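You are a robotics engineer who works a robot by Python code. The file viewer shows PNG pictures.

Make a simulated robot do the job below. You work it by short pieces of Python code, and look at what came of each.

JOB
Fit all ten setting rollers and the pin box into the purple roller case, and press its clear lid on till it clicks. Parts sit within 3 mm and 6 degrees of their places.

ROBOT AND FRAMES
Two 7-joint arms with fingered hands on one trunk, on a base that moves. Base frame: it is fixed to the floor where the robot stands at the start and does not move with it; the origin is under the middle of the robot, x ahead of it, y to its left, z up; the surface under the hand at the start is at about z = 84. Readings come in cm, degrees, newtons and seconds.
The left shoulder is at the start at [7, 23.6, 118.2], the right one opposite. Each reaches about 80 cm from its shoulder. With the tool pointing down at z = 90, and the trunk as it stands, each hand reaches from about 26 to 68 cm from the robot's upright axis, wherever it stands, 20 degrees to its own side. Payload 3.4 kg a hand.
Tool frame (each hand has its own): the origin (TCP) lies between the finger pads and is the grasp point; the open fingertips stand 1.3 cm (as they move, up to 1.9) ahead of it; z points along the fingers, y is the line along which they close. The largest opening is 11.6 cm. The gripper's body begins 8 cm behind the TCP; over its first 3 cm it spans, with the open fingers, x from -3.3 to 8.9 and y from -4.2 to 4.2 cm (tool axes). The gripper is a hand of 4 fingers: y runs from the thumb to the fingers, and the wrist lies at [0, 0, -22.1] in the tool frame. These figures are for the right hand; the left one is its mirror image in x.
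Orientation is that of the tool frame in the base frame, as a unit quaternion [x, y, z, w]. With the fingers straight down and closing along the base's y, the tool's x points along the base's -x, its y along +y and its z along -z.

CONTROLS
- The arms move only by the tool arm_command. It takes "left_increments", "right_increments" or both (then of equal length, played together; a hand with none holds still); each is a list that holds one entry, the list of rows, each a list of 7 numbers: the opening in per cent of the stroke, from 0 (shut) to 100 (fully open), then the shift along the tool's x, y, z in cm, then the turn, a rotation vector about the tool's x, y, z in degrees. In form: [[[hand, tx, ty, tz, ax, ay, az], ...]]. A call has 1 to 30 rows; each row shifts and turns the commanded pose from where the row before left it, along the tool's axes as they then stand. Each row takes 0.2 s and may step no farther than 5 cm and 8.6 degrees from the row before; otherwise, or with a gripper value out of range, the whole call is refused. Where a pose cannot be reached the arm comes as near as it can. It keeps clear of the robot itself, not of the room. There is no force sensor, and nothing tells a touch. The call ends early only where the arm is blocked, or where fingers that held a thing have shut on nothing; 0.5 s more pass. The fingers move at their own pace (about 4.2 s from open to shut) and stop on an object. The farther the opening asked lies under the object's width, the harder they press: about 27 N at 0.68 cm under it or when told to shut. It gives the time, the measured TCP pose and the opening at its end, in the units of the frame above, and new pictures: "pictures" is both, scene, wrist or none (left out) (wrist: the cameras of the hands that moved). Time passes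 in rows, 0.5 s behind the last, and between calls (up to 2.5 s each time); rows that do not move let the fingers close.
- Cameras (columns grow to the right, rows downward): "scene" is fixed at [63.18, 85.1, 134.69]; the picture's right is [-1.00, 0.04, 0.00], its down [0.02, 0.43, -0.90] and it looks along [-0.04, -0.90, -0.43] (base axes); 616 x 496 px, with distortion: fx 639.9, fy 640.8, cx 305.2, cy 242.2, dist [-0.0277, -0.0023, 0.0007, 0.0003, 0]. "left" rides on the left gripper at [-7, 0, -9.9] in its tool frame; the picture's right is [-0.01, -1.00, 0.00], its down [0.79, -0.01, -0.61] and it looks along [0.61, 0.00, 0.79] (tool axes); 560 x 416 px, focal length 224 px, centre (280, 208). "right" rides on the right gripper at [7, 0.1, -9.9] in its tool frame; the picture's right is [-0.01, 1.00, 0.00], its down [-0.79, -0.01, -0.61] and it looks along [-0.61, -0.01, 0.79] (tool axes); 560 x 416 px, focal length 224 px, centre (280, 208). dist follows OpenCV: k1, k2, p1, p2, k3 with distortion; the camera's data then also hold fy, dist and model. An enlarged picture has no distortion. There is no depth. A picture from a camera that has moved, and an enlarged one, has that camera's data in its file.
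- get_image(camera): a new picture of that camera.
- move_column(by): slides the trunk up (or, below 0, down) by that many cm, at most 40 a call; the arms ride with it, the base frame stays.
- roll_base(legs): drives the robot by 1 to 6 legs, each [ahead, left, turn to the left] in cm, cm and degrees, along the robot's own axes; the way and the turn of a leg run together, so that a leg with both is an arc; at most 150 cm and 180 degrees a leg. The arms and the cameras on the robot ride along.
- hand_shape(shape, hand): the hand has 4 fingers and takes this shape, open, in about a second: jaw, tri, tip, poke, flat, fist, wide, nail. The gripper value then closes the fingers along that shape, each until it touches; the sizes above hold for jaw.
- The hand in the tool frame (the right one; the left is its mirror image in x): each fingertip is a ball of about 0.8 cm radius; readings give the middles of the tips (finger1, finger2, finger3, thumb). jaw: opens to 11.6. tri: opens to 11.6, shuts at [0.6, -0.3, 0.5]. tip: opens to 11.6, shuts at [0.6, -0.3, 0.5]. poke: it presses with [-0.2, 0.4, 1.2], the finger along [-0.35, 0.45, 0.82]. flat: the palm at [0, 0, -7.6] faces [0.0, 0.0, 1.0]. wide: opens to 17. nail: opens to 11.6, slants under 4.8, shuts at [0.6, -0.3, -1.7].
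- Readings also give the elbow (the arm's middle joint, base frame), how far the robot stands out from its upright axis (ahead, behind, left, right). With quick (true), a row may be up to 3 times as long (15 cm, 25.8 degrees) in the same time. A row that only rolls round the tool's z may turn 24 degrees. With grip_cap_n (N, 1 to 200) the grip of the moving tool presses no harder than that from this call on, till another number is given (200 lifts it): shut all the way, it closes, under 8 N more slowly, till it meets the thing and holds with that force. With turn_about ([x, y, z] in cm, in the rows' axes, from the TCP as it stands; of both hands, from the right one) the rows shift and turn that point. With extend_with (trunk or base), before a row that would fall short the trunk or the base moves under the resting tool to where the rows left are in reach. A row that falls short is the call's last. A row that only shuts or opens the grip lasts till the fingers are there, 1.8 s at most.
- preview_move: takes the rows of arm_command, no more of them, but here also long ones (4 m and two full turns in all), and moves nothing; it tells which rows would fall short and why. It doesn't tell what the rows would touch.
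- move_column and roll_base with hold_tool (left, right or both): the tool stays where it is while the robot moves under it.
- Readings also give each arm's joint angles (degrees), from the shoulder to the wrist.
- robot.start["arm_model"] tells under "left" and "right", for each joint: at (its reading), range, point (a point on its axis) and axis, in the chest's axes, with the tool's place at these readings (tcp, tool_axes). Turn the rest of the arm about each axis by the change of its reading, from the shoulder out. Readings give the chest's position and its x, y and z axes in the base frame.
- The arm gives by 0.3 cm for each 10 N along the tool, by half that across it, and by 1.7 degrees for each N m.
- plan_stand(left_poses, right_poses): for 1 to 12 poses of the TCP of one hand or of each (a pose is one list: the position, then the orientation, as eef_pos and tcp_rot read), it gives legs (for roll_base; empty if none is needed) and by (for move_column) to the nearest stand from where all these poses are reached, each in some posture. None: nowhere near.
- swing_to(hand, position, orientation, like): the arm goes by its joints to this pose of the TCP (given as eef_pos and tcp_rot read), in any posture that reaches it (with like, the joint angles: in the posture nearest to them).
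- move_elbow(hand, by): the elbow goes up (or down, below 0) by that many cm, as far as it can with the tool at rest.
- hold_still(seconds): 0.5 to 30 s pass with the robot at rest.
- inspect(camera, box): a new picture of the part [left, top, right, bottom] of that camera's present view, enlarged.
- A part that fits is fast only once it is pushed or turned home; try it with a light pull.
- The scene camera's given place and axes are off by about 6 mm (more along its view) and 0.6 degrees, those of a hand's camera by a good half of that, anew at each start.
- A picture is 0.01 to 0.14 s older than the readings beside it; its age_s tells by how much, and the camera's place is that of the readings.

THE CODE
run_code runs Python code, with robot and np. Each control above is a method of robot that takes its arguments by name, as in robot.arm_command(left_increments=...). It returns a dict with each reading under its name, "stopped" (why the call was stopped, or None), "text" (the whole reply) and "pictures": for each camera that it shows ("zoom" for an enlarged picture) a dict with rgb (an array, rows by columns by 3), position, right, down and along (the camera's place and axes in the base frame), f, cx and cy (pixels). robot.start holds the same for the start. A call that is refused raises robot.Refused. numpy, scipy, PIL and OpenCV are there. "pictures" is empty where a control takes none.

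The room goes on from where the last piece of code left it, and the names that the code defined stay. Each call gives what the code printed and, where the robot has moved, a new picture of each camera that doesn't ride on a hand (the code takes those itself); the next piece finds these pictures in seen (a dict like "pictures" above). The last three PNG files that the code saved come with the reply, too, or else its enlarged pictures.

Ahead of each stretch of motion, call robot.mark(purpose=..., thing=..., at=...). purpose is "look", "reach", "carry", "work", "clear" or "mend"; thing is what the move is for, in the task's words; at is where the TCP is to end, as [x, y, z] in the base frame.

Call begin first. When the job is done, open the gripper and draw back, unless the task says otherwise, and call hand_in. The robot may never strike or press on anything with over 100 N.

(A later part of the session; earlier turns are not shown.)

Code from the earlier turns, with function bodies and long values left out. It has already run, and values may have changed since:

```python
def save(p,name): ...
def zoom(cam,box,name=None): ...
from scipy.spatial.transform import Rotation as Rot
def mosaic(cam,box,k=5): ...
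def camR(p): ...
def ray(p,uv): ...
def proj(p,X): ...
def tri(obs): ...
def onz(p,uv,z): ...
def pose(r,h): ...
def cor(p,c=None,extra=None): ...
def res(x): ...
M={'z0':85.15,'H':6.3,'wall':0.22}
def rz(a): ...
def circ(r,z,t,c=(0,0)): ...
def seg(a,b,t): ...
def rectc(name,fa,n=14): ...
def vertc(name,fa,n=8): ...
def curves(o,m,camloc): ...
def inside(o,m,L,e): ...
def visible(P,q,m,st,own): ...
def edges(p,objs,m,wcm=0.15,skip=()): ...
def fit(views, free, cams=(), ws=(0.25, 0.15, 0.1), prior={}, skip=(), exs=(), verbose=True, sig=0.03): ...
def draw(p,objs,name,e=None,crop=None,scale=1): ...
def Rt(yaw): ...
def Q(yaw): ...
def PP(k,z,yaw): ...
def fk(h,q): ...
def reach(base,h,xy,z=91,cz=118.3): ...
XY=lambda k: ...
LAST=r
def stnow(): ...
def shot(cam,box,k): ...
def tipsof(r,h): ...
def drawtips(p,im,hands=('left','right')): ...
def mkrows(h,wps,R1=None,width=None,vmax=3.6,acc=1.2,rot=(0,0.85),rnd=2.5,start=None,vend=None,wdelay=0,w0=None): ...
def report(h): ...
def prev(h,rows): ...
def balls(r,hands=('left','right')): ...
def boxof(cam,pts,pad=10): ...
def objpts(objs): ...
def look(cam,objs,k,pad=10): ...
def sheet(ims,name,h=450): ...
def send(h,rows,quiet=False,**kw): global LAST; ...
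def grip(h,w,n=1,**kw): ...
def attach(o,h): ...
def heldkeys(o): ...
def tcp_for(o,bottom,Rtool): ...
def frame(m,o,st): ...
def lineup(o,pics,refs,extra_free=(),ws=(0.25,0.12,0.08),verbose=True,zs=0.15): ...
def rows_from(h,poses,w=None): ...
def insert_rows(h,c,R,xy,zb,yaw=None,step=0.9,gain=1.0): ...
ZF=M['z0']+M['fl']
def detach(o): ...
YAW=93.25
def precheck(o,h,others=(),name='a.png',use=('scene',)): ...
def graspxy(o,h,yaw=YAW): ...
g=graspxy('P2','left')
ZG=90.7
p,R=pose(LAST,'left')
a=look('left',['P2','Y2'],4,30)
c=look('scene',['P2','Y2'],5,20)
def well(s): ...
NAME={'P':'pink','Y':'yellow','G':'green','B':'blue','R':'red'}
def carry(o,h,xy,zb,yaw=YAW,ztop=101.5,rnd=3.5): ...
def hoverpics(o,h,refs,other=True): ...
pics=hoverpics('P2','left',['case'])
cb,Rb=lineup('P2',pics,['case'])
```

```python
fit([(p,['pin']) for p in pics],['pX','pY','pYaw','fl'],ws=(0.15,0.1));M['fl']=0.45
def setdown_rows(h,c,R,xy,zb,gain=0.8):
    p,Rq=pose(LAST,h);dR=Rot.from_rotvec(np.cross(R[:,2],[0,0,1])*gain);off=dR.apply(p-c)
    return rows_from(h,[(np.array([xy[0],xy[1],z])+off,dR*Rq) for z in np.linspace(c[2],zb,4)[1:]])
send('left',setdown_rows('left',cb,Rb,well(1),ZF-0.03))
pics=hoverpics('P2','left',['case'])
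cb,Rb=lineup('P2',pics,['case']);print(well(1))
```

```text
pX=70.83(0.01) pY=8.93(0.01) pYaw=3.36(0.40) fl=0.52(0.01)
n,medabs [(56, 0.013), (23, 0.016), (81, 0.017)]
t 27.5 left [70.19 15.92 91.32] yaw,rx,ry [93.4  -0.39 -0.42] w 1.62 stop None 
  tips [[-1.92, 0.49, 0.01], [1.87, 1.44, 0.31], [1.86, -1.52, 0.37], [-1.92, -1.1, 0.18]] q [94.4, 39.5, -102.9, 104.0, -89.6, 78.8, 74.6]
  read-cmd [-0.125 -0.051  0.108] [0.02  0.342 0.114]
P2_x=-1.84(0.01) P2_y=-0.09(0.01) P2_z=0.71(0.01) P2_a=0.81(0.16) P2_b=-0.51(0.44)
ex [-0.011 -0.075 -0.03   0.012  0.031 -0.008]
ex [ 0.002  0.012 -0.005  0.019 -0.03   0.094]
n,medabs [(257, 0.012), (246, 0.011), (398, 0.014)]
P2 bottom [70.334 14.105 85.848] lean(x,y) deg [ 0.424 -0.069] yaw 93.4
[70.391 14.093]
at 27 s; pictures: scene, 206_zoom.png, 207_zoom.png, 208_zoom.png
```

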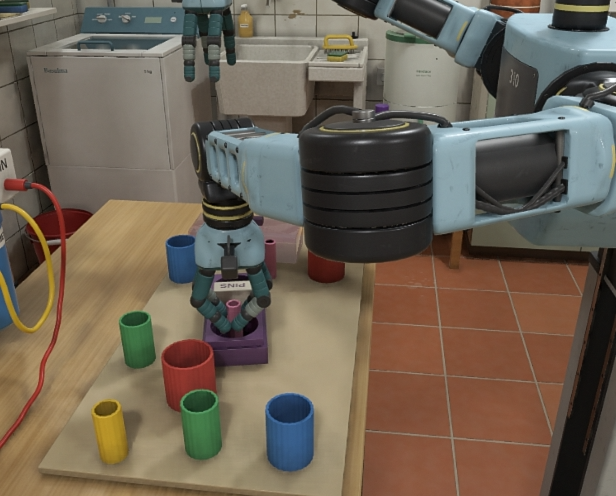

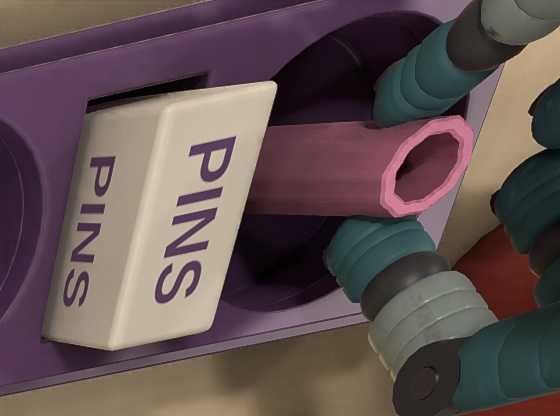

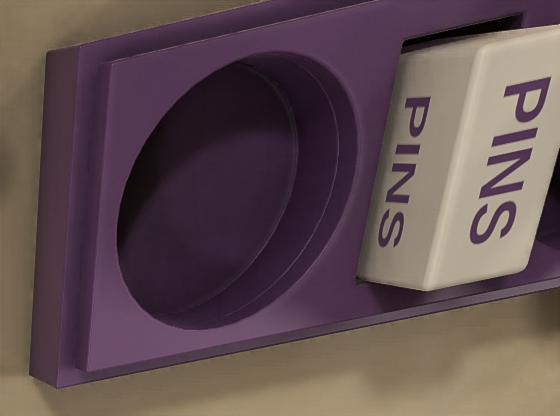

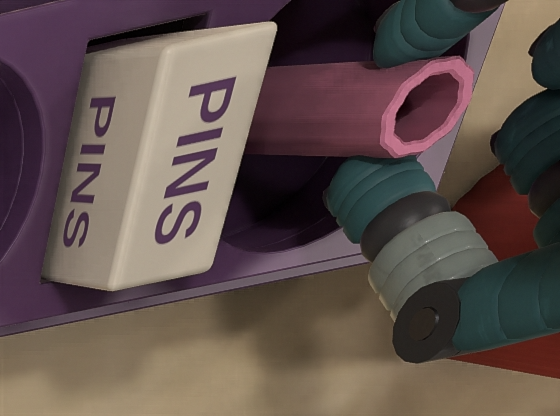

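```python
M['fl']=0.51;ZF=M['z0']+M['fl']
OPEN={'P':3.4,'Y':3.5,'G':4.8,'B':6.0,'R':7.0}
def release(o,h,w=None):
    p0=pose(LAST,h)[0];robot.mark(purpose='clear',thing=NAME[o[0]]+' setting roller',at=[p0[0],p0[1],95])
    detach(o);grip(h,w or OPEN[o[0]],quiet=True);print('width',LAST[h+'_width'])
def goto(o,h,yaw=YAW,zh=94,ztop=97):
    p0=pose(LAST,h)[0];g=graspxy(o,h,yaw)
    robot.mark(purpose='reach',thing=NAME[o[0]]+' setting roller',at=[*g,ZG])
    wp=([[p0[0],p0[1],ztop]] if p0[2]<ztop-1 else [])+[[*g,ztop],[*g,zh]]
    rows=mkrows(h,wp,Rt(yaw),OPEN[o[0]],rot=(0.12,0.92),rnd=3.2,acc=0.9,wdelay=3 if p0[2]<93 else 0)
    t=prev(h,rows)
    if not t.startswith('every row'): print(t);raise RuntimeError
    send(h,rows)
def placedcheck(objs,s,cams=('scene','right'),name='b.png',refs=('case','pin')):
    pics=[look(c,list(objs)+['case'],5,8) for c in cams]
    fit([(p,list(objs)+list(refs)) for p in pics],[o+k for o in objs for k in'XY'],exs=[p for p in pics if p['cam']!='scene'],ws=(0.12,0.08,0.06),verbose=False)
    for o in objs:print(o,'off well',np.array([M[o+'X'],M[o+'Y']])-well(s))
    sheet([draw(p,list(objs)+['case'],None) for p in pics],name,400);return pics
release('P2','left',3.5)
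goto('Y2','left')
pics=precheck('Y2','left',['G1','R2'])
_=placedcheck(['P2'],1)
```

```text
width 3.44
t 31.4 left [82.27 33.61 93.9 ] yaw,rx,ry [93.49 -0.16 -0.  ] w 3.45 stop None 
  tips [[-1.96, 2.48, 0.35], [1.85, 2.51, 0.46], [1.95, -2.45, 0.48], [-1.97, -2.54, 0.52]] q [94.6, 49.4, -100.7, 75.5, -85.3, 83.5, 36.0]
  read-cmd [-0.117  0.139 -0.068] [-0.143  0.338  0.35 ]
Y2x=82.22(0.01) Y2y=33.45(0.01)
ex [ 0.01  -0.062 -0.009  0.037 -0.03  -0.012]
n,medabs [(329, 0.012), (344, 0.01)]
moved [-0.005  0.012]
P2 off well [-0.08   0.049]
at 31 s; pictures: scene, a.png, b.png
```

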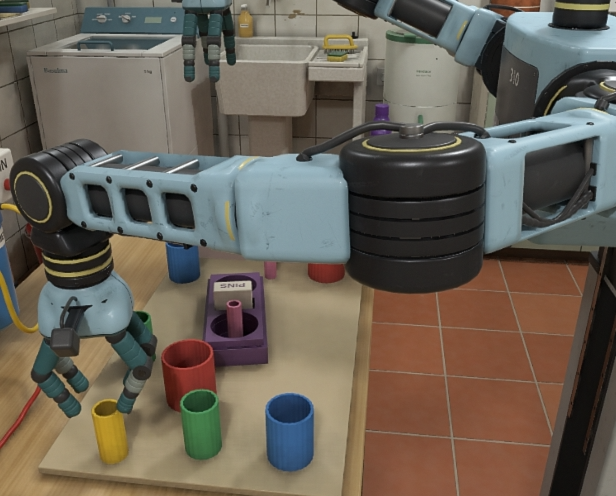

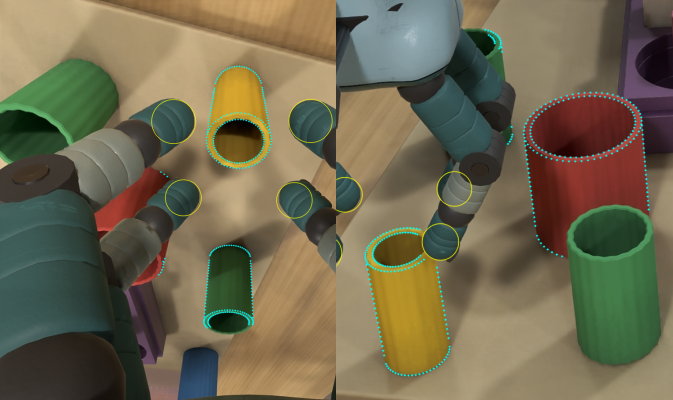

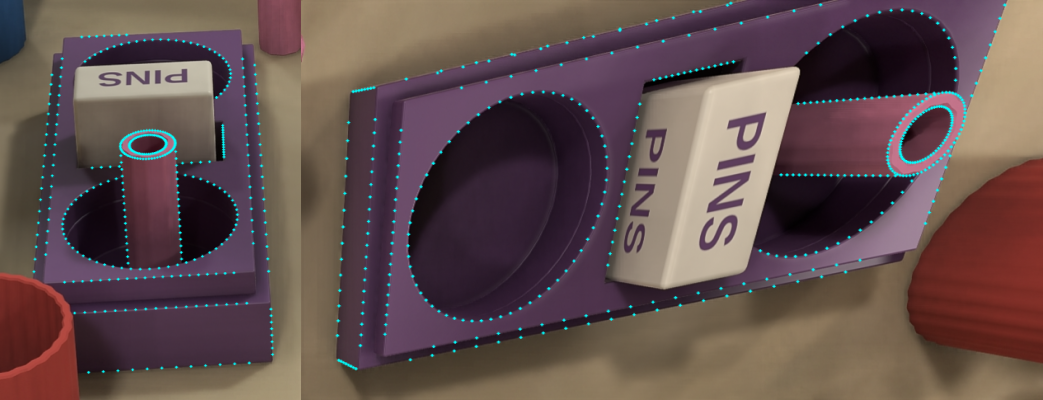

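```python
def graspxy(o,h,yaw=YAW):
    off=Rt(yaw)@np.array([(-1.9 if h=='right' else 1.9) if o[0] in 'PY' else 0,0,0]);return np.array(XY(o))-off[:2]
OPEN['Y']=4.4
def toolerr(p,h):
    ex=p['ex'];t=pose(p['rd'],h)[0];return ex[:3]+np.cross(np.radians(ex[3:]),t-p['position'])
def down(o,h,pics,yaw=YAW,refs=()):
    g=graspxy(o,h,yaw)-toolerr(pics[0],h)[:2]
    robot.mark(purpose='reach',thing=NAME[o[0]]+' setting roller',at=[*g,ZG])
    send(h,mkrows(h,[[*g,93.2],[*g,ZG]],Rt(yaw),OPEN[o[0]],rnd=1.0,acc=0.8))
    a=look(h,[o]+list(refs),3,30)
    fit([(a,[o]+list(refs))],[],exs=[a],ws=(0.3,0.15,0.1))
    p,R=pose(LAST,h);e=R.inv().apply(np.array([*XY(o),90.2])-p-toolerr(a,h));print('in tool',e)
    return e,a
def take(o,h,e,refs=(),cap=8):
    ex=(-1.9 if h=='right' else 1.9) if o[0] in 'PY' else 0
    if abs(e[0]-ex)>0.22 or abs(e[1])>0.25: raise RuntimeError('off')
    grip(h,{'P':1.3,'Y':2.2,'G':1.3,'B':2.6,'R':3.9}[o[0]],grip_cap_n=cap)
    attach(o,h);print([round(float(M[k]),2) for k in heldkeys(o)])
    pics=[look(h,[o]+list(refs),3,30),look('scene',[o]+list(refs),5,20)]
    lineup(o,pics,list(refs))
    sheet([drawtips(x,draw(x,[o]+list(refs),None),[h]) for x in pics],'a.png',450)
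e,a=down('Y2','left',pics,refs=['G2'])
take('Y2','left',e,['G2'])
```

```text
t 32.8 left [82.03 35.41 90.73] yaw,rx,ry [92.92  0.    0.  ] w 4.41 stop None 
  tips [[-1.92, 2.99, 0.36], [1.89, 2.99, 0.56], [1.88, -2.98, 0.37], [-1.91, -2.96, 0.49]] q [91.4, 51.0, -101.4, 74.7, -86.4, 80.0, 33.2]
  read-cmd [-0.215  0.142 -0.042] [-0.142  0.338  0.017]

ex [ 0.009  0.012 -0.048  0.059 -0.023  0.061]
n,medabs [(211, 0.01)]
in tool [ 1.993 -0.067  0.475]
t 34.5 left [82.05 35.39 90.76] yaw,rx,ry [92.92 -0.16 -0.17] w 2.3 stop None 
  tips [[-1.89, 1.73, 0.37], [1.91, 2.12, 0.49], [1.87, -2.13, 0.53], [-1.98, -1.8, 0.41]] q [91.4, 51.1, -101.4, 74.8, -86.4, 80.0, 33.2]
  read-cmd [-0.195  0.122 -0.012] [-0.3    0.172  0.016]
[-1.95, -0.07, 0.77, 0.0, 0.0]
Y2_x=-2.02(0.03) Y2_y=-0.11(0.01) Y2_z=0.75(0.03) Y2_a=0.21(0.14) Y2_b=-0.18(0.19)
ex [ 0.015 -0.    -0.056  0.059 -0.059  0.037]
n,medabs [(238, 0.01), (337, 0.011)]
Y2 bottom [82.257 33.383 85.317] lean(x,y) deg [ 0.054 -0.007] yaw 92.92
at 34 s; pictures: scene, a.png
```

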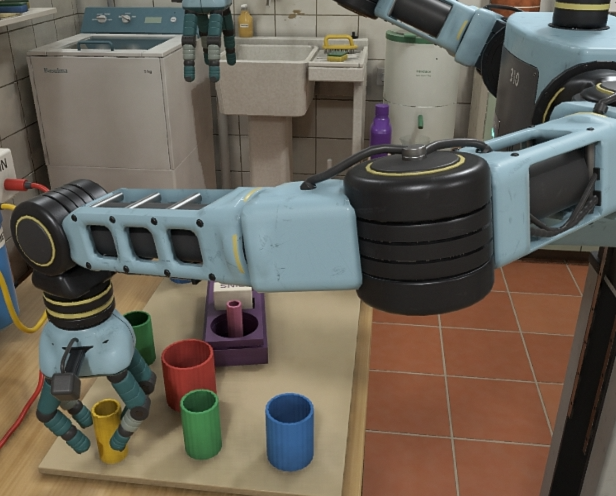

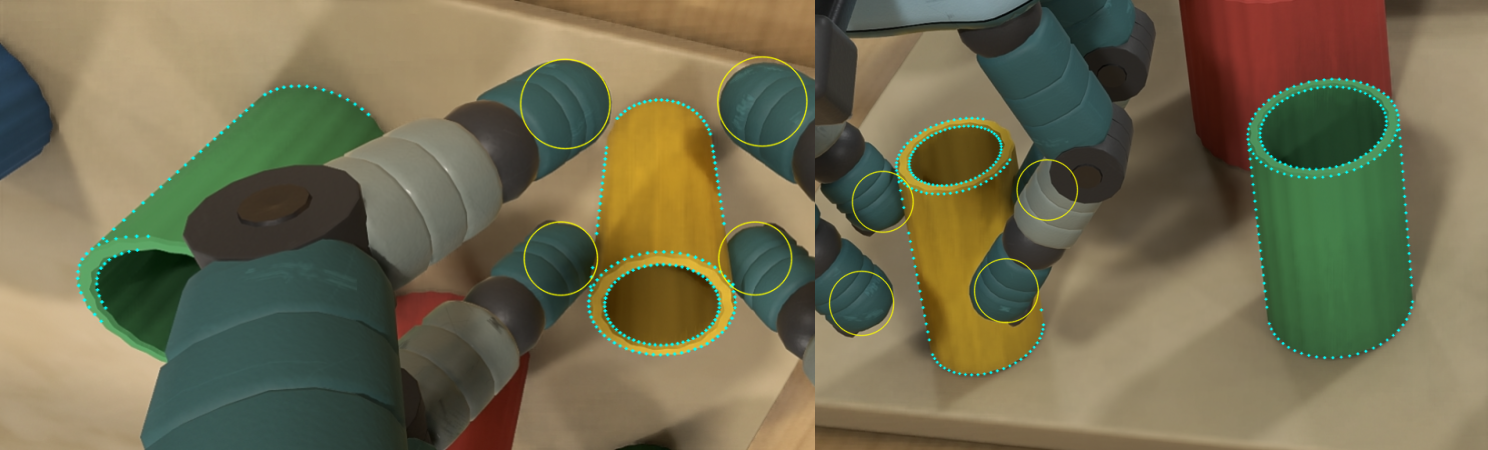

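```python
grip('left',1.3,grip_cap_n=8)
a=look('left',['Y2','G2'],3,30);c=look('scene',['Y2','G2'],5,20)
cb,Rb=lineup('Y2',[a,c],['G2'])
sheet([drawtips(x,draw(x,['Y2'],None),['left']) for x in (a,c)],'a.png',350)
```

```text
t 39.6 left [82.07 35.44 90.7 ] yaw,rx,ry [92.92 -0.16 -0.17] w 1.89 stop None 
  tips [[-1.87, 0.67, -0.02], [1.94, 1.97, 0.51], [1.84, -2.01, 0.53], [-1.94, -1.07, 0.18]] q [91.3, 51.0, -101.4, 74.6, -86.4, 79.9, 33.1]
  read-cmd [-0.175  0.172 -0.072] [-0.3    0.172  0.016]
Y2_x=-2.13(0.04) Y2_y=-0.10(0.01) Y2_z=0.79(0.04) Y2_a=0.08(0.20) Y2_b=-0.04(0.24)
ex [ 0.019  0.004 -0.049  0.059 -0.076  0.016]
n,medabs [(217, 0.01), (302, 0.011)]
Y2 bottom [82.29  33.309 85.299] lean(x,y) deg [-0.086  0.117] yaw 92.92
at 40 s; pictures: scene, a.png
```

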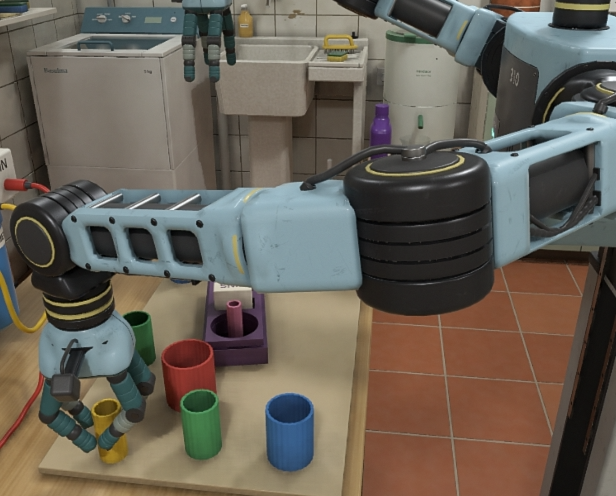

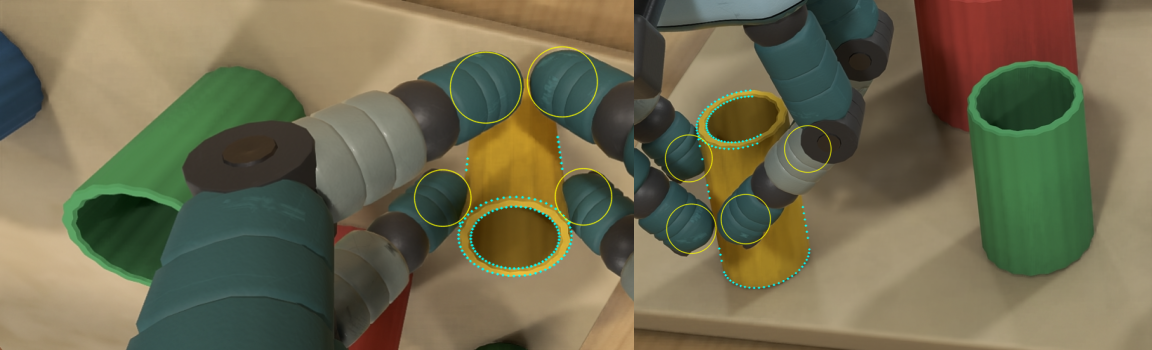

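```python
def aim(inner,s,k=0.5): return well(s)+k*(np.array([M[inner+'X'],M[inner+'Y']])-well(s))
ZH=ZF+M['H']+0.6
carry('Y2','left',aim('P2',1),ZH)
def hover(o,h,refs,other=True):
    pics=hoverpics(o,h,refs,other);cb,Rb=lineup(o,pics,refs)
    sheet([draw(x,[o]+refs,None) for x in pics],'a.png',450);return cb,Rb
cb,Rb=hover('Y2','left',['case','pin','P2']);print(aim('P2',1))
```

```text
t 43.2 left [70.19 16.09 97.91] yaw,rx,ry [93.65  0.57 -0.22] w 1.89 stop None 
  tips [[-1.87, 0.67, -0.02], [1.94, 1.97, 0.51], [1.84, -2.01, 0.53], [-1.94, -1.07, 0.18]] q [99.5, 39.9, -97.5, 104.2, -83.8, 87.2, 74.1]
  read-cmd [-0.091  0.064 -0.081] [ 0.273 -0.056  0.414]
Y2_x=-2.13(0.01) Y2_y=-0.05(0.01) Y2_z=0.83(0.01) Y2_a=-0.29(0.14) Y2_b=-0.40(0.17)
ex [ 0.099 -0.032  0.06  -0.095 -0.109  0.074]
ex [-0.003  0.017 -0.007  0.011 -0.061  0.111]
n,medabs [(305, 0.012), (470, 0.012), (463, 0.013)]
Y2 bottom [70.425 14.065 92.516] lean(x,y) deg [-0.485 -0.995] yaw 93.65
[70.351 14.118]
at 43 s; pictures: scene, a.png
```

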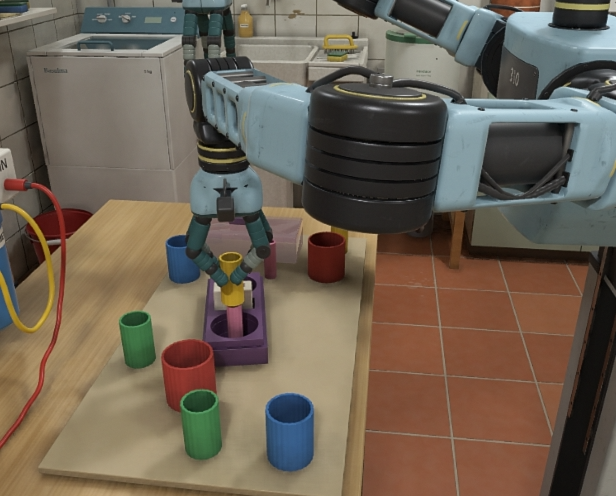

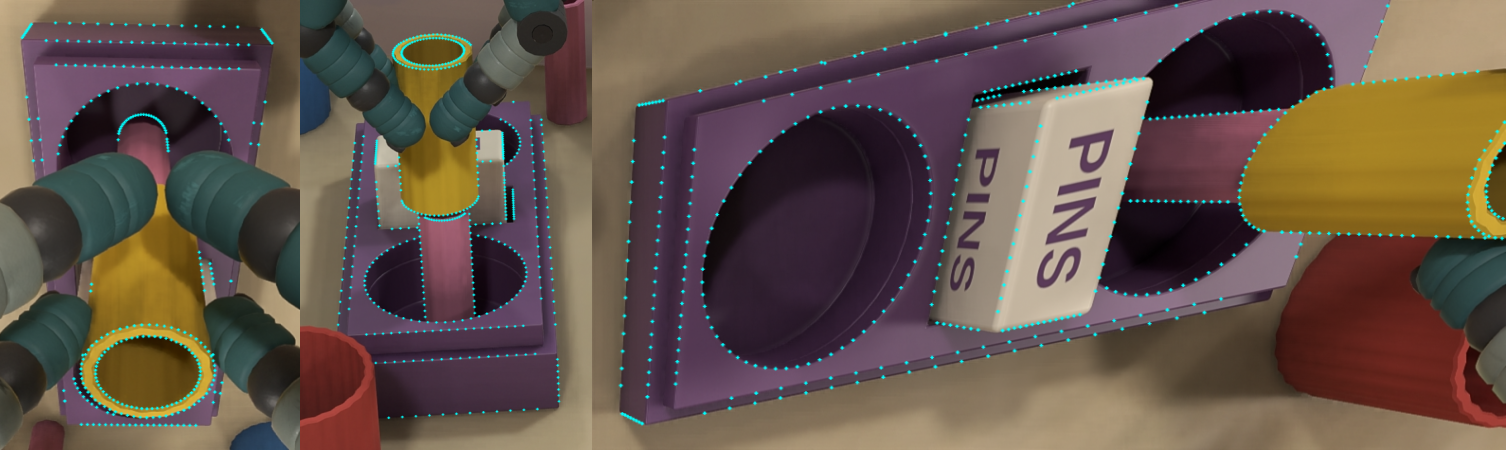

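```python
def slide(o,h,cb,Rb,inner,s,refs,other=True,tol=0.13):
    pin_=np.array([M[inner+'X'],M[inner+'Y']]);entry=aim(inner,s,0.85);final=aim(inner,s,0.4)
    def poses(cb,Rb,pts,gain):
        p,Rq=pose(LAST,h);dR=Rot.from_rotvec(np.cross(Rb[:,2],[0,0,1])*gain);off=dR.apply(p-cb)
        return rows_from(h,[(np.array(x)+off,dR*Rq) for x in pts])
    zt=ZF+M['H']
    if np.linalg.norm(cb[:2]-pin_)>0.07 or np.degrees(np.linalg.norm(Rb[:2,2]))>0.7:
        send(h,poses(cb,Rb,[[*(entry+cb[:2])/2,(cb[2]+zt+0.17)/2],[*entry,zt+0.17]],0.85))
        cb,Rb=hover(o,h,refs,other)
    print('off inner',cb[:2]-pin_)
    if np.linalg.norm(cb[:2]-pin_)>tol: return cb,Rb,False
    zs=[zt+0.02,zt-0.4]+list(np.linspace(zt-1.2,ZF+0.4,5))+[ZF]
    pts=[[*(entry+(final-entry)*np.clip((zt-z)/2.5,0,1)),z] for z in zs]
    send(h,poses(cb,Rb,pts,0.5))
    cb,Rb=hover(o,h,refs,other);print('off well',cb[:2]-well(s),'dz',cb[2]-ZF)
    return cb,Rb,True
cb,Rb,ok=slide('Y2','left',cb,Rb,'P2',1,['case','pin','P2']);print(ok)
```

```text
t 44.2 left [70.25 16.21 97.73] yaw,rx,ry [93.65 -0.5   0.31] w 1.89 stop None 
  tips [[-1.87, 0.67, -0.02], [1.94, 1.97, 0.51], [1.84, -2.01, 0.53], [-1.94, -1.07, 0.18]] q [98.8, 40.6, -97.3, 104.1, -83.5, 86.5, 73.2]
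  read-cmd [0.031 0.036 0.066] [0.048 0.066 0.415]
Y2_x=-2.14(0.01) Y2_y=-0.03(0.01) Y2_z=0.71(0.01) Y2_a=-0.02(0.13) Y2_b=-0.44(0.18)
ex [-0.019 -0.1    0.055 -0.111  0.052  0.004]
ex [ 0.001  0.017 -0.003  0.011 -0.05   0.103]
n,medabs [(297, 0.014), (452, 0.012), (470, 0.013)]
Y2 bottom [70.384 14.081 92.253] lean(x,y) deg [0.321 0.055] yaw 93.65
off inner [ 0.073 -0.061]
t 46.1 left [70.08 16.23 91.34] yaw,rx,ry [93.81 -0.5   0.47] w 1.89 stop None 
  tips [[-1.87, 0.67, -0.02], [1.94, 1.97, 0.51], [1.84, -2.01, 0.53], [-1.94, -1.07, 0.18]] q [93.9, 39.9, -102.6, 103.6, -89.0, 79.1, 73.7]
  read-cmd [-0.106  0.032  0.081] [0.017 0.389 0.576]
Y2_x=-2.13(0.01) Y2_y=-0.14(0.01) Y2_z=0.72(0.01) Y2_a=-0.10(0.17) Y2_b=-0.44(0.29)
ex [ 0.048  0.016  0.102 -0.019 -0.054  0.045]
ex [ 0.003  0.014 -0.009  0.014 -0.047  0.105]
n,medabs [(437, 0.011), (361, 0.011), (604, 0.013)]
Y2 bottom [70.324 14.117 85.874] lean(x,y) deg [0.404 0.054] yaw 93.81
off well [-0.066  0.024] dz 0.02637303519992429
True
at 46 s; pictures: scene, a.png
```

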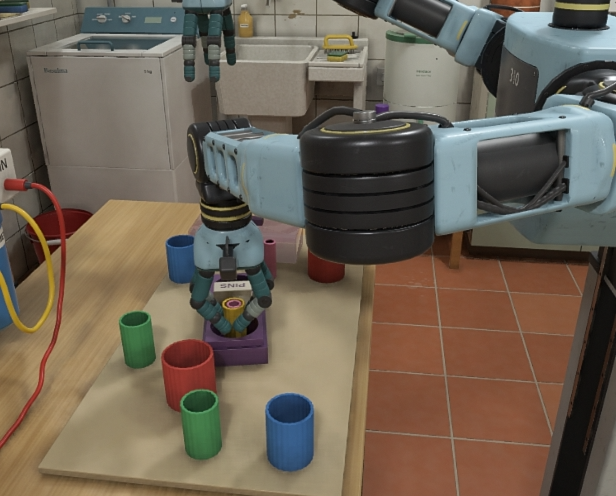

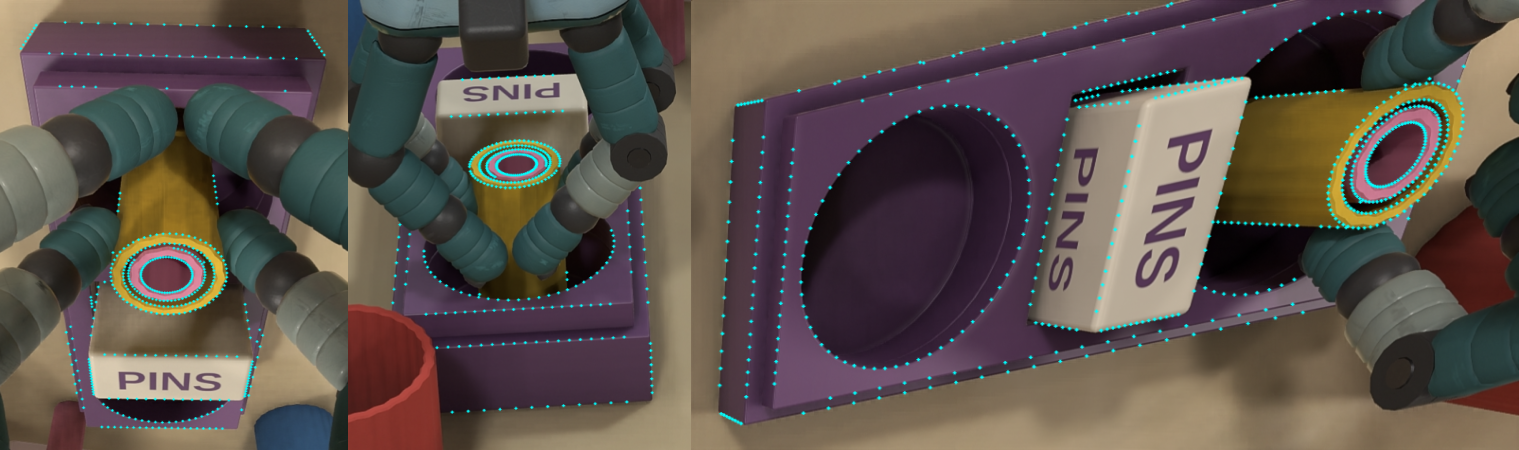

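```python
OPEN['G']=4.4
release('Y2','left',4.4)
if LAST['left_width']<4.0: grip('left',4.4)
goto('G2','left')
pics=precheck('G2','left',['B2','R2'])
_=placedcheck(['P2','Y2'],1,cams=('right','left'))
```

```text
width 4.37
t 50.2 left [72.76 32.85 94.  ] yaw,rx,ry [93.08 -0.24 -0.09] w 4.38 stop None 
  tips [[-1.89, 3.01, 0.41], [1.8, 2.99, 0.53], [1.94, -3.06, 0.42], [-1.92, -3.03, 0.49]] q [97.0, 64.9, -101.9, 105.0, -88.8, 83.5, 49.7]
  read-cmd [-0.197  0.231  0.037] [-0.219  0.14   0.243]
G2x=72.74(0.01) G2y=32.66(0.01)
ex [ 0.045 -0.018  0.093 -0.081 -0.016  0.036]
n,medabs [(489, 0.012), (440, 0.011)]
moved [0.001 0.005]
P2 off well [-0.083  0.043]
Y2 off well [-0.085  0.078]
at 50 s; pictures: scene, a.png, b.png
```

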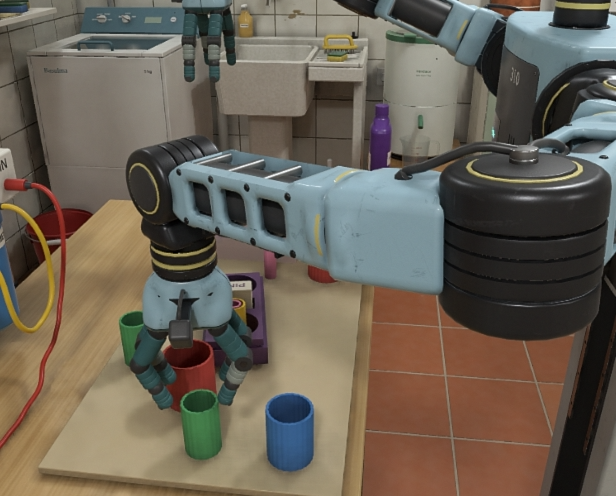

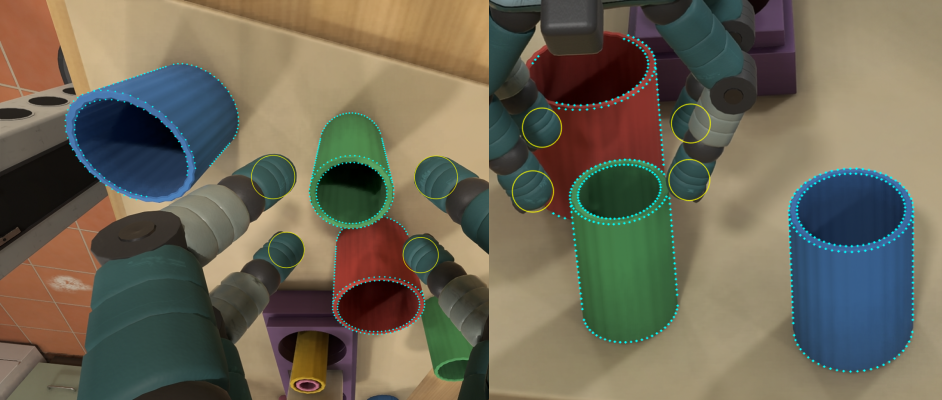

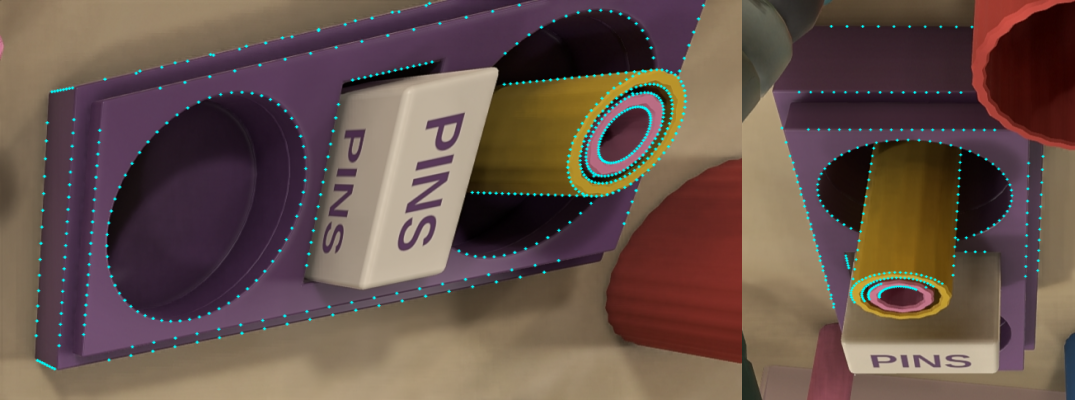

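```python
def take(o,h,e,refs=(),cap=8):
    ex=(-1.9 if h=='right' else 1.9) if o[0] in 'PY' else 0
    if abs(e[0]-ex)>(0.17 if o[0] in 'PY' else 0.3) or abs(e[1])>0.25: raise RuntimeError('off')
    grip(h,1.3 if o[0] in 'PY' else 0,grip_cap_n=cap)
    attach(o,h);print([round(float(M[k]),2) for k in heldkeys(o)])
    pics=[look(h,[o]+list(refs),3,30),look('scene',[o]+list(refs),5,20)]
    out=lineup(o,pics,list(refs))
    sheet([drawtips(x,draw(x,[o]+list(refs),None),[h]) for x in pics],'a.png',400);return out
e,a=down('G2','left',pics,refs=['B2'])
_=take('G2','left',e,['B2'])
```

```text
t 51.6 left [72.83 32.59 90.74] yaw,rx,ry [93.08  0.41 -0.23] w 4.38 stop None 
  tips [[-1.89, 3.01, 0.41], [1.8, 2.99, 0.53], [1.94, -3.06, 0.42], [-1.92, -3.03, 0.49]] q [93.4, 63.5, -103.3, 103.8, -91.5, 79.8, 50.4]
  read-cmd [-0.066  0.113  0.077] [ 0.192 -0.092  0.072]

ex [ 0.048 -0.003 -0.03   0.033 -0.101  0.034]
n,medabs [(297, 0.011)]
in tool [-0.077  0.154  0.506]
t 53.2 left [72.84 32.58 90.75] yaw,rx,ry [93.08  0.41 -0.23] w 1.86 stop None 
  tips [[-1.86, 1.84, 0.35], [1.92, 1.71, 0.5], [1.85, -1.59, 0.38], [-1.9, -1.61, 0.45]] q [93.4, 63.5, -103.3, 103.9, -91.5, 79.7, 50.4]
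  read-cmd [-0.056  0.103  0.087] [ 0.192 -0.092  0.072]
[0.1, 0.09, 0.79, 0.0, 0.0]
G2_x=0.08(0.02) G2_y=-0.00(0.01) G2_z=0.81(0.02) G2_a=-0.01(0.16) G2_b=0.81(0.17)
ex [ 0.047 -0.006 -0.032  0.03  -0.113  0.027]
n,medabs [(286, 0.012), (328, 0.013)]
G2 bottom [72.864 32.613 85.359] lean(x,y) deg [-0.29   0.394] yaw 93.08
at 53 s; pictures: scene, a.png
```

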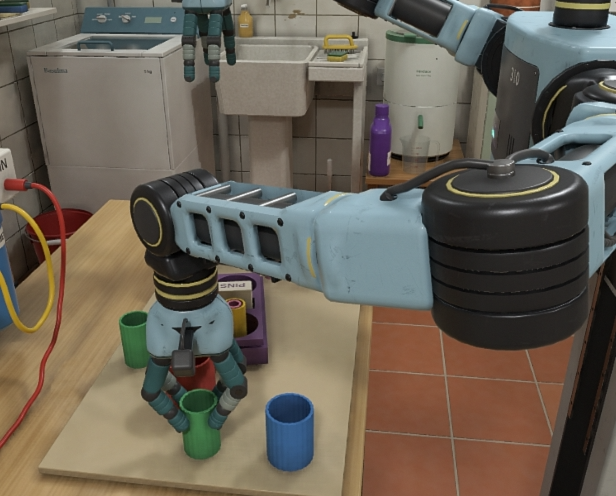

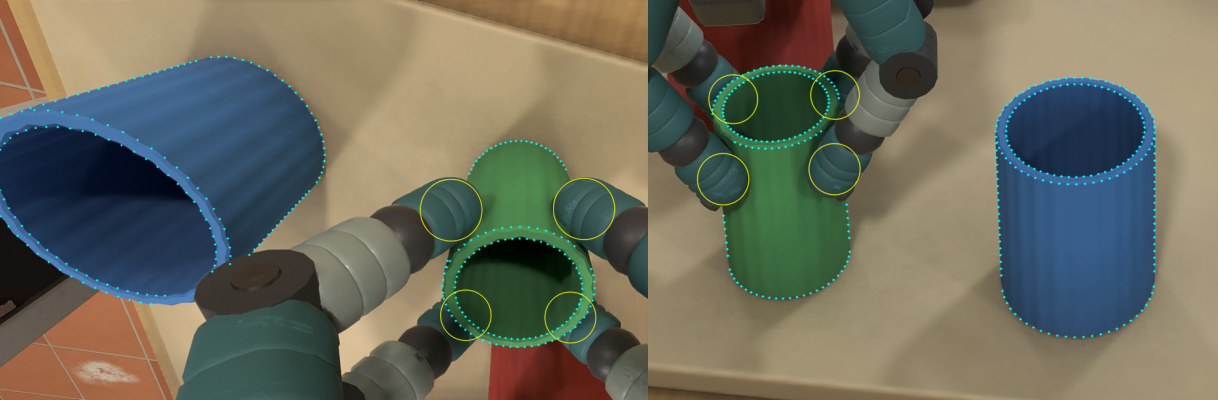

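```python
carry('G2','left',aim('Y2',1,0.8),ZH)
refs=['case','pin','Y2']
cb,Rb=hover('G2','left',refs)
if np.linalg.norm(cb[:2]-aim('Y2',1,1))<0.35 and np.degrees(np.linalg.norm(Rb[:2,2]))<2.5:
    cb,Rb,ok=slide('G2','left',cb,Rb,'Y2',1,refs);print(ok)
```

```text
t 57.0 left [70.34 14.   98.  ] yaw,rx,ry [93.16 -0.08 -0.08] w 1.78 stop None 
  tips [[-1.86, 1.84, 0.35], [1.95, 1.66, 0.42], [1.85, -1.59, 0.38], [-1.9, -1.61, 0.45]] q [100.6, 36.3, -98.7, 101.7, -82.3, 85.7, 74.6]
  read-cmd [-0.024 -0.086 -0.019] [ 0.113 -0.176 -0.016]
G2_x=0.19(0.01) G2_y=0.04(0.01) G2_z=0.97(0.01) G2_a=-0.07(0.14) G2_b=1.07(0.14)
ex [ 0.036 -0.078  0.045 -0.106 -0.063  0.035]
ex [-0.005  0.012 -0.003  0.011 -0.045  0.089]
n,medabs [(347, 0.013), (469, 0.014), (430, 0.015)]
G2 bottom [70.309 14.069 92.77 ] lean(x,y) deg [-0.214  1.139] yaw 93.16
t 57.8 left [70.37 14.11 97.63] yaw,rx,ry [93.08  1.13  0.03] w 1.78 stop None 
  tips [[-1.86, 1.84, 0.35], [1.95, 1.66, 0.42], [1.85, -1.59, 0.38], [-1.9, -1.61, 0.45]] q [100.3, 35.4, -99.2, 101.1, -82.7, 86.1, 74.7]
  read-cmd [-0.018  0.022  0.165] [ 0.357 -0.242 -0.1  ]
G2_x=0.14(0.01) G2_y=0.04(0.01) G2_z=0.84(0.01) G2_a=-0.00(0.13) G2_b=1.15(0.13)
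ex [ 0.038 -0.042  0.069 -0.011 -0.052  0.022]
ex [-0.003  0.015 -0.001  0.017 -0.055  0.091]
n,medabs [(337, 0.013), (439, 0.014), (441, 0.016)]
G2 bottom [70.327 14.228 92.27 ] lean(x,y) deg [-0.035  0.01 ] yaw 93.08
off inner [0.021 0.057]
t 59.8 left [70.35 13.8  91.01] yaw,rx,ry [93.16  1.05  0.11] w 1.8 stop None 
  tips [[-1.83, 1.78, 0.56], [1.95, 1.66, 0.42], [1.85, -1.59, 0.38], [-1.89, -1.45, 0.37]] q [93.9, 34.2, -102.9, 100.0, -88.9, 79.8, 75.4]
  read-cmd [-0.043 -0.144 -0.033] [ 0.27  -0.181 -0.016]
G2_x=0.24(0.01) G2_y=0.01(0.01) G2_z=1.02(0.01) G2_a=-0.16(0.19) G2_b=0.98(0.16)
ex [-0.014 -0.082  0.056  0.012 -0.013  0.003]
ex [ 0.003  0.015 -0.012  0.002 -0.047  0.116]
n,medabs [(432, 0.013), (369, 0.012), (526, 0.014)]
G2 bottom [70.341 14.033 85.838] lean(x,y) deg [-0.1   -0.077] yaw 93.16
off well [-0.049 -0.06 ] dz -0.009881875488645164
True
at 60 s; pictures: scene, a.png
```

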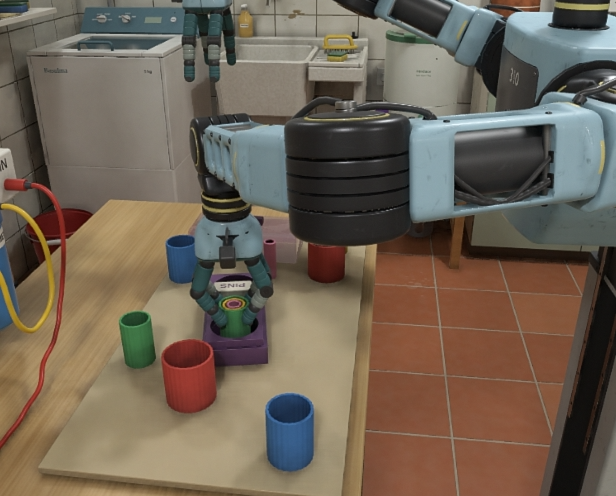

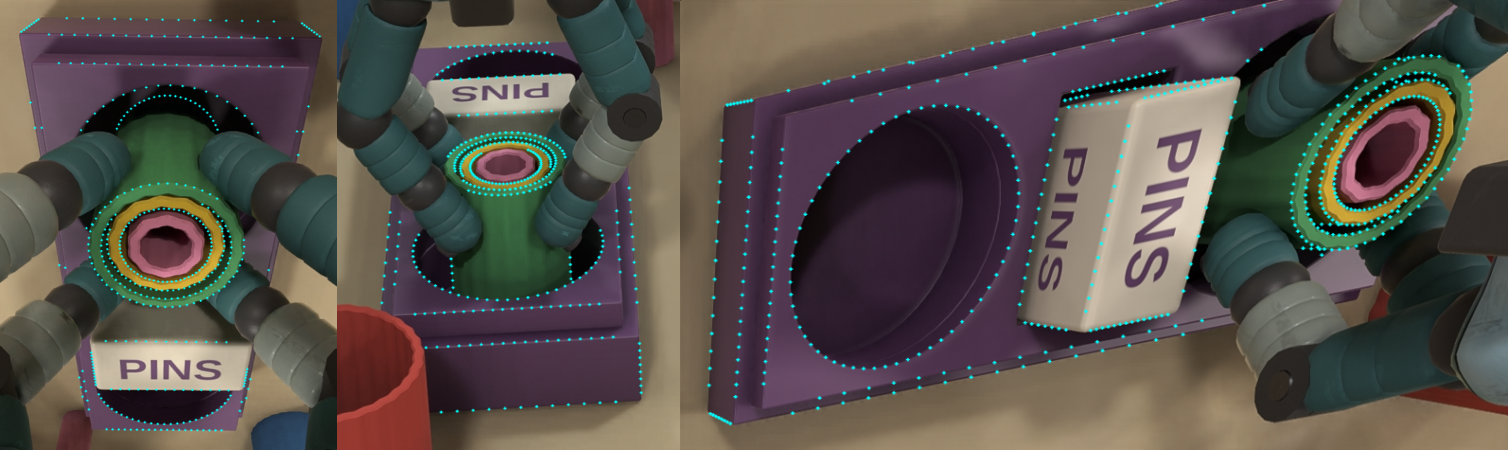

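```python
OPEN['B']=5.7;OPEN['R']=6.9
release('G2','left',4.4)
goto('B2','left')
old=np.array(XY('B2'))
pics=precheck('B2','left',['R2'])
_=placedcheck(['P2','Y2','G2'],1,cams=('right',))
if np.linalg.norm(old-XY('B2'))<0.06:
    e,a=down('B2','left',pics,refs=[])
```

```text
width 4.49
t 64.4 left [63.41 34.33 93.79] yaw,rx,ry [93.08 -0.01  0.49] w 5.61 stop None 
  tips [[-1.91, 3.61, 0.49], [1.94, 3.57, 0.41], [1.98, -3.58, 0.38], [-1.91, -3.6, 0.35]] q [98.1, 81.5, -102.9, 127.4, -91.7, 85.4, 55.9]
  read-cmd [-0.04   0.148 -0.07 ] [ 0.256  0.304 -0.188]
B2x=63.36(0.01) B2y=34.09(0.01)
ex [-0.039  0.041  0.033  0.059  0.063 -0.03 ]
n,medabs [(190, 0.011), (366, 0.01)]
moved [ 0.007 -0.014]
P2 off well [-0.067  0.319]
Y2 off well [-0.08   0.178]
G2 off well [-0.059 -0.085]
t 65.7 left [63.47 33.84 90.76] yaw,rx,ry [93.65 -0.16 -0.01] w 5.64 stop None 
  tips [[-1.91, 3.61, 0.49], [1.94, 3.57, 0.41], [1.98, -3.58, 0.38], [-1.91, -3.6, 0.35]] q [94.2, 80.2, -104.9, 126.9, -96.0, 80.7, 57.7]
  read-cmd [-0.002 -0.041 -0.011] [0.093 0.3   0.21 ]

ex [-0.007 -0.013  0.007 -0.009  0.008 -0.007]
n,medabs [(186, 0.014)]
in tool [-0.275  0.083  0.567]
at 66 s; pictures: scene, a.png, b.png
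```

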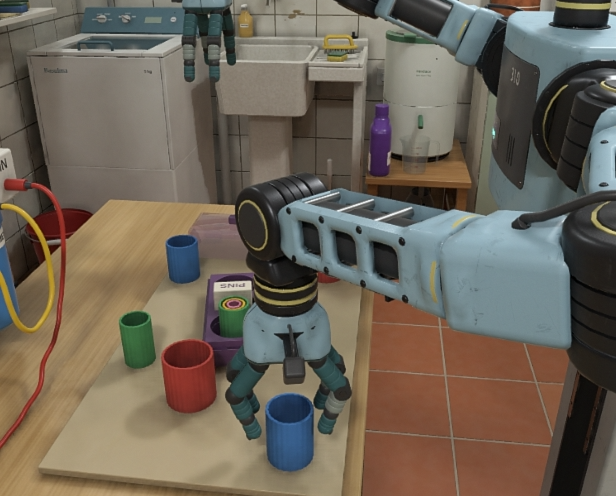

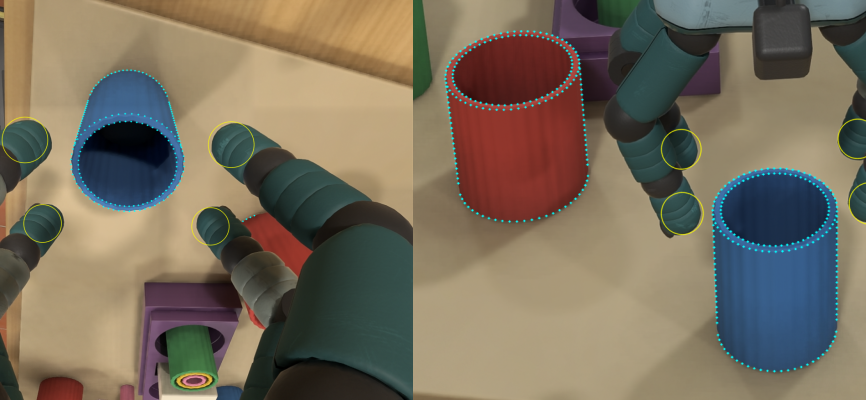

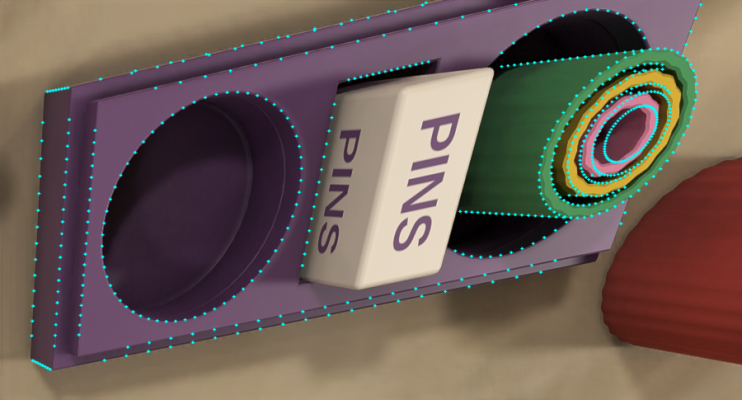

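```python
w=well(1);M['P2X'],M['P2Y']=w+[-0.083,0.043];M['Y2X'],M['Y2Y']=w+[-0.085,0.078]
cb,Rb=take('B2','left',e,[])
assert np.degrees(np.linalg.norm(Rb[:2,2]))<2.5
carry('B2','left',aim('G2',1,0.8),ZH)
def hover(o,h,refs,other=True,inner=None):
    pics=hoverpics(o,h,refs,other);cb,Rb=lineup(o,pics,refs,extra_free=[inner+'X',inner+'Y'] if inner else [])
    global HP;HP=pics
    sheet([draw(x,[o]+refs,None) for x in pics],'a.png',450);return cb,Rb
refs=['case','pin','G2']
cb,Rb=hover('B2','left',refs,inner='G2');print('G2 off',aim('G2',1,1)-well(1))
if np.linalg.norm(cb[:2]-aim('G2',1,1))<0.4 and np.degrees(np.linalg.norm(Rb[:2,2]))<2.5:
    cb,Rb,ok=slide('B2','left',cb,Rb,'G2',1,refs);print(ok)
```

```text
t 67.2 left [63.47 33.86 90.75] yaw,rx,ry [93.65 -0.16 -0.01] w 3.21 stop None 
  tips [[-1.87, 2.32, 0.27], [1.89, 2.31, 0.4], [1.94, -2.47, 0.53], [-1.89, -2.24, 0.4]] q [94.2, 80.3, -104.9, 126.9, -96.0, 80.7, 57.7]
  read-cmd [-0.002 -0.021 -0.021] [0.093 0.3   0.21 ]
[0.24, 0.09, 0.79, 0.0, 0.0]
B2_x=0.07(0.03) B2_y=-0.10(0.01) B2_z=0.82(0.03) B2_a=0.73(0.15) B2_b=-0.30(0.15)
ex [-0.01  -0.004 -0.004 -0.001  0.013 -0.009]
n,medabs [(146, 0.012), (144, 0.012)]
B2 bottom [63.489 33.954 85.366] lean(x,y) deg [ 0.745 -0.094] yaw 93.65
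t 71.1 left [70.24 14.   98.28] yaw,rx,ry [93.24 -0.4  -0.25] w 3.21 stop None 
  tips [[-1.86, 2.41, 0.44], [1.92, 2.39, 0.42], [1.93, -2.44, 0.44], [-1.89, -2.24, 0.4]] q [101.2, 36.2, -99.3, 102.0, -82.0, 85.1, 74.8]
  read-cmd [0.025 0.076 0.159] [-0.306  0.046  0.2  ]
B2_x=0.01(0.01) B2_y=-0.08(0.01) B2_z=0.70(0.01) B2_a=0.19(0.13) B2_b=-0.65(0.12) G2X=70.33(0.01) G2Y=14.05(0.02)
ex [-0.02  -0.044 -0.067 -0.012  0.037 -0.035]
ex [ 0.003 -0.016  0.    -0.087 -0.096  0.102]
n,medabs [(334, 0.015), (415, 0.012), (436, 0.016)]
B2 bottom [70.315 14.044 92.78 ] lean(x,y) deg [-0.031 -0.245] yaw 93.24
G2 off [-0.058 -0.043]
off inner [-0.017 -0.006]
t 73.1 left [70.16 14.07 91.17] yaw,rx,ry [93.24 -0.24 -0.09] w 3.27 stop None 
  tips [[-1.86, 2.41, 0.44], [1.92, 2.39, 0.42], [1.93, -2.44, 0.44], [-1.89, -2.24, 0.4]] q [94.4, 35.6, -103.4, 101.5, -88.9, 78.2, 75.5]
  read-cmd [-0.114  0.065 -0.019] [-0.026  0.197  0.2  ]
B2_x=0.03(0.01) B2_y=-0.13(0.01) B2_z=0.87(0.01) B2_a=0.14(0.20) B2_b=-0.24(0.19)
ex [-0.059 -0.107  0.002  0.015  0.068 -0.03 ]
ex [ 0.009 -0.03   0.015 -0.074 -0.083  0.104]
n,medabs [(452, 0.014), (411, 0.014), (530, 0.014)]
B2 bottom [70.277 14.105 85.836] lean(x,y) deg [0.069 0.01 ] yaw 93.24
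off well [-0.114  0.012] dz -0.011579311570443451
True
at 73 s; pictures: scene, a.png
```

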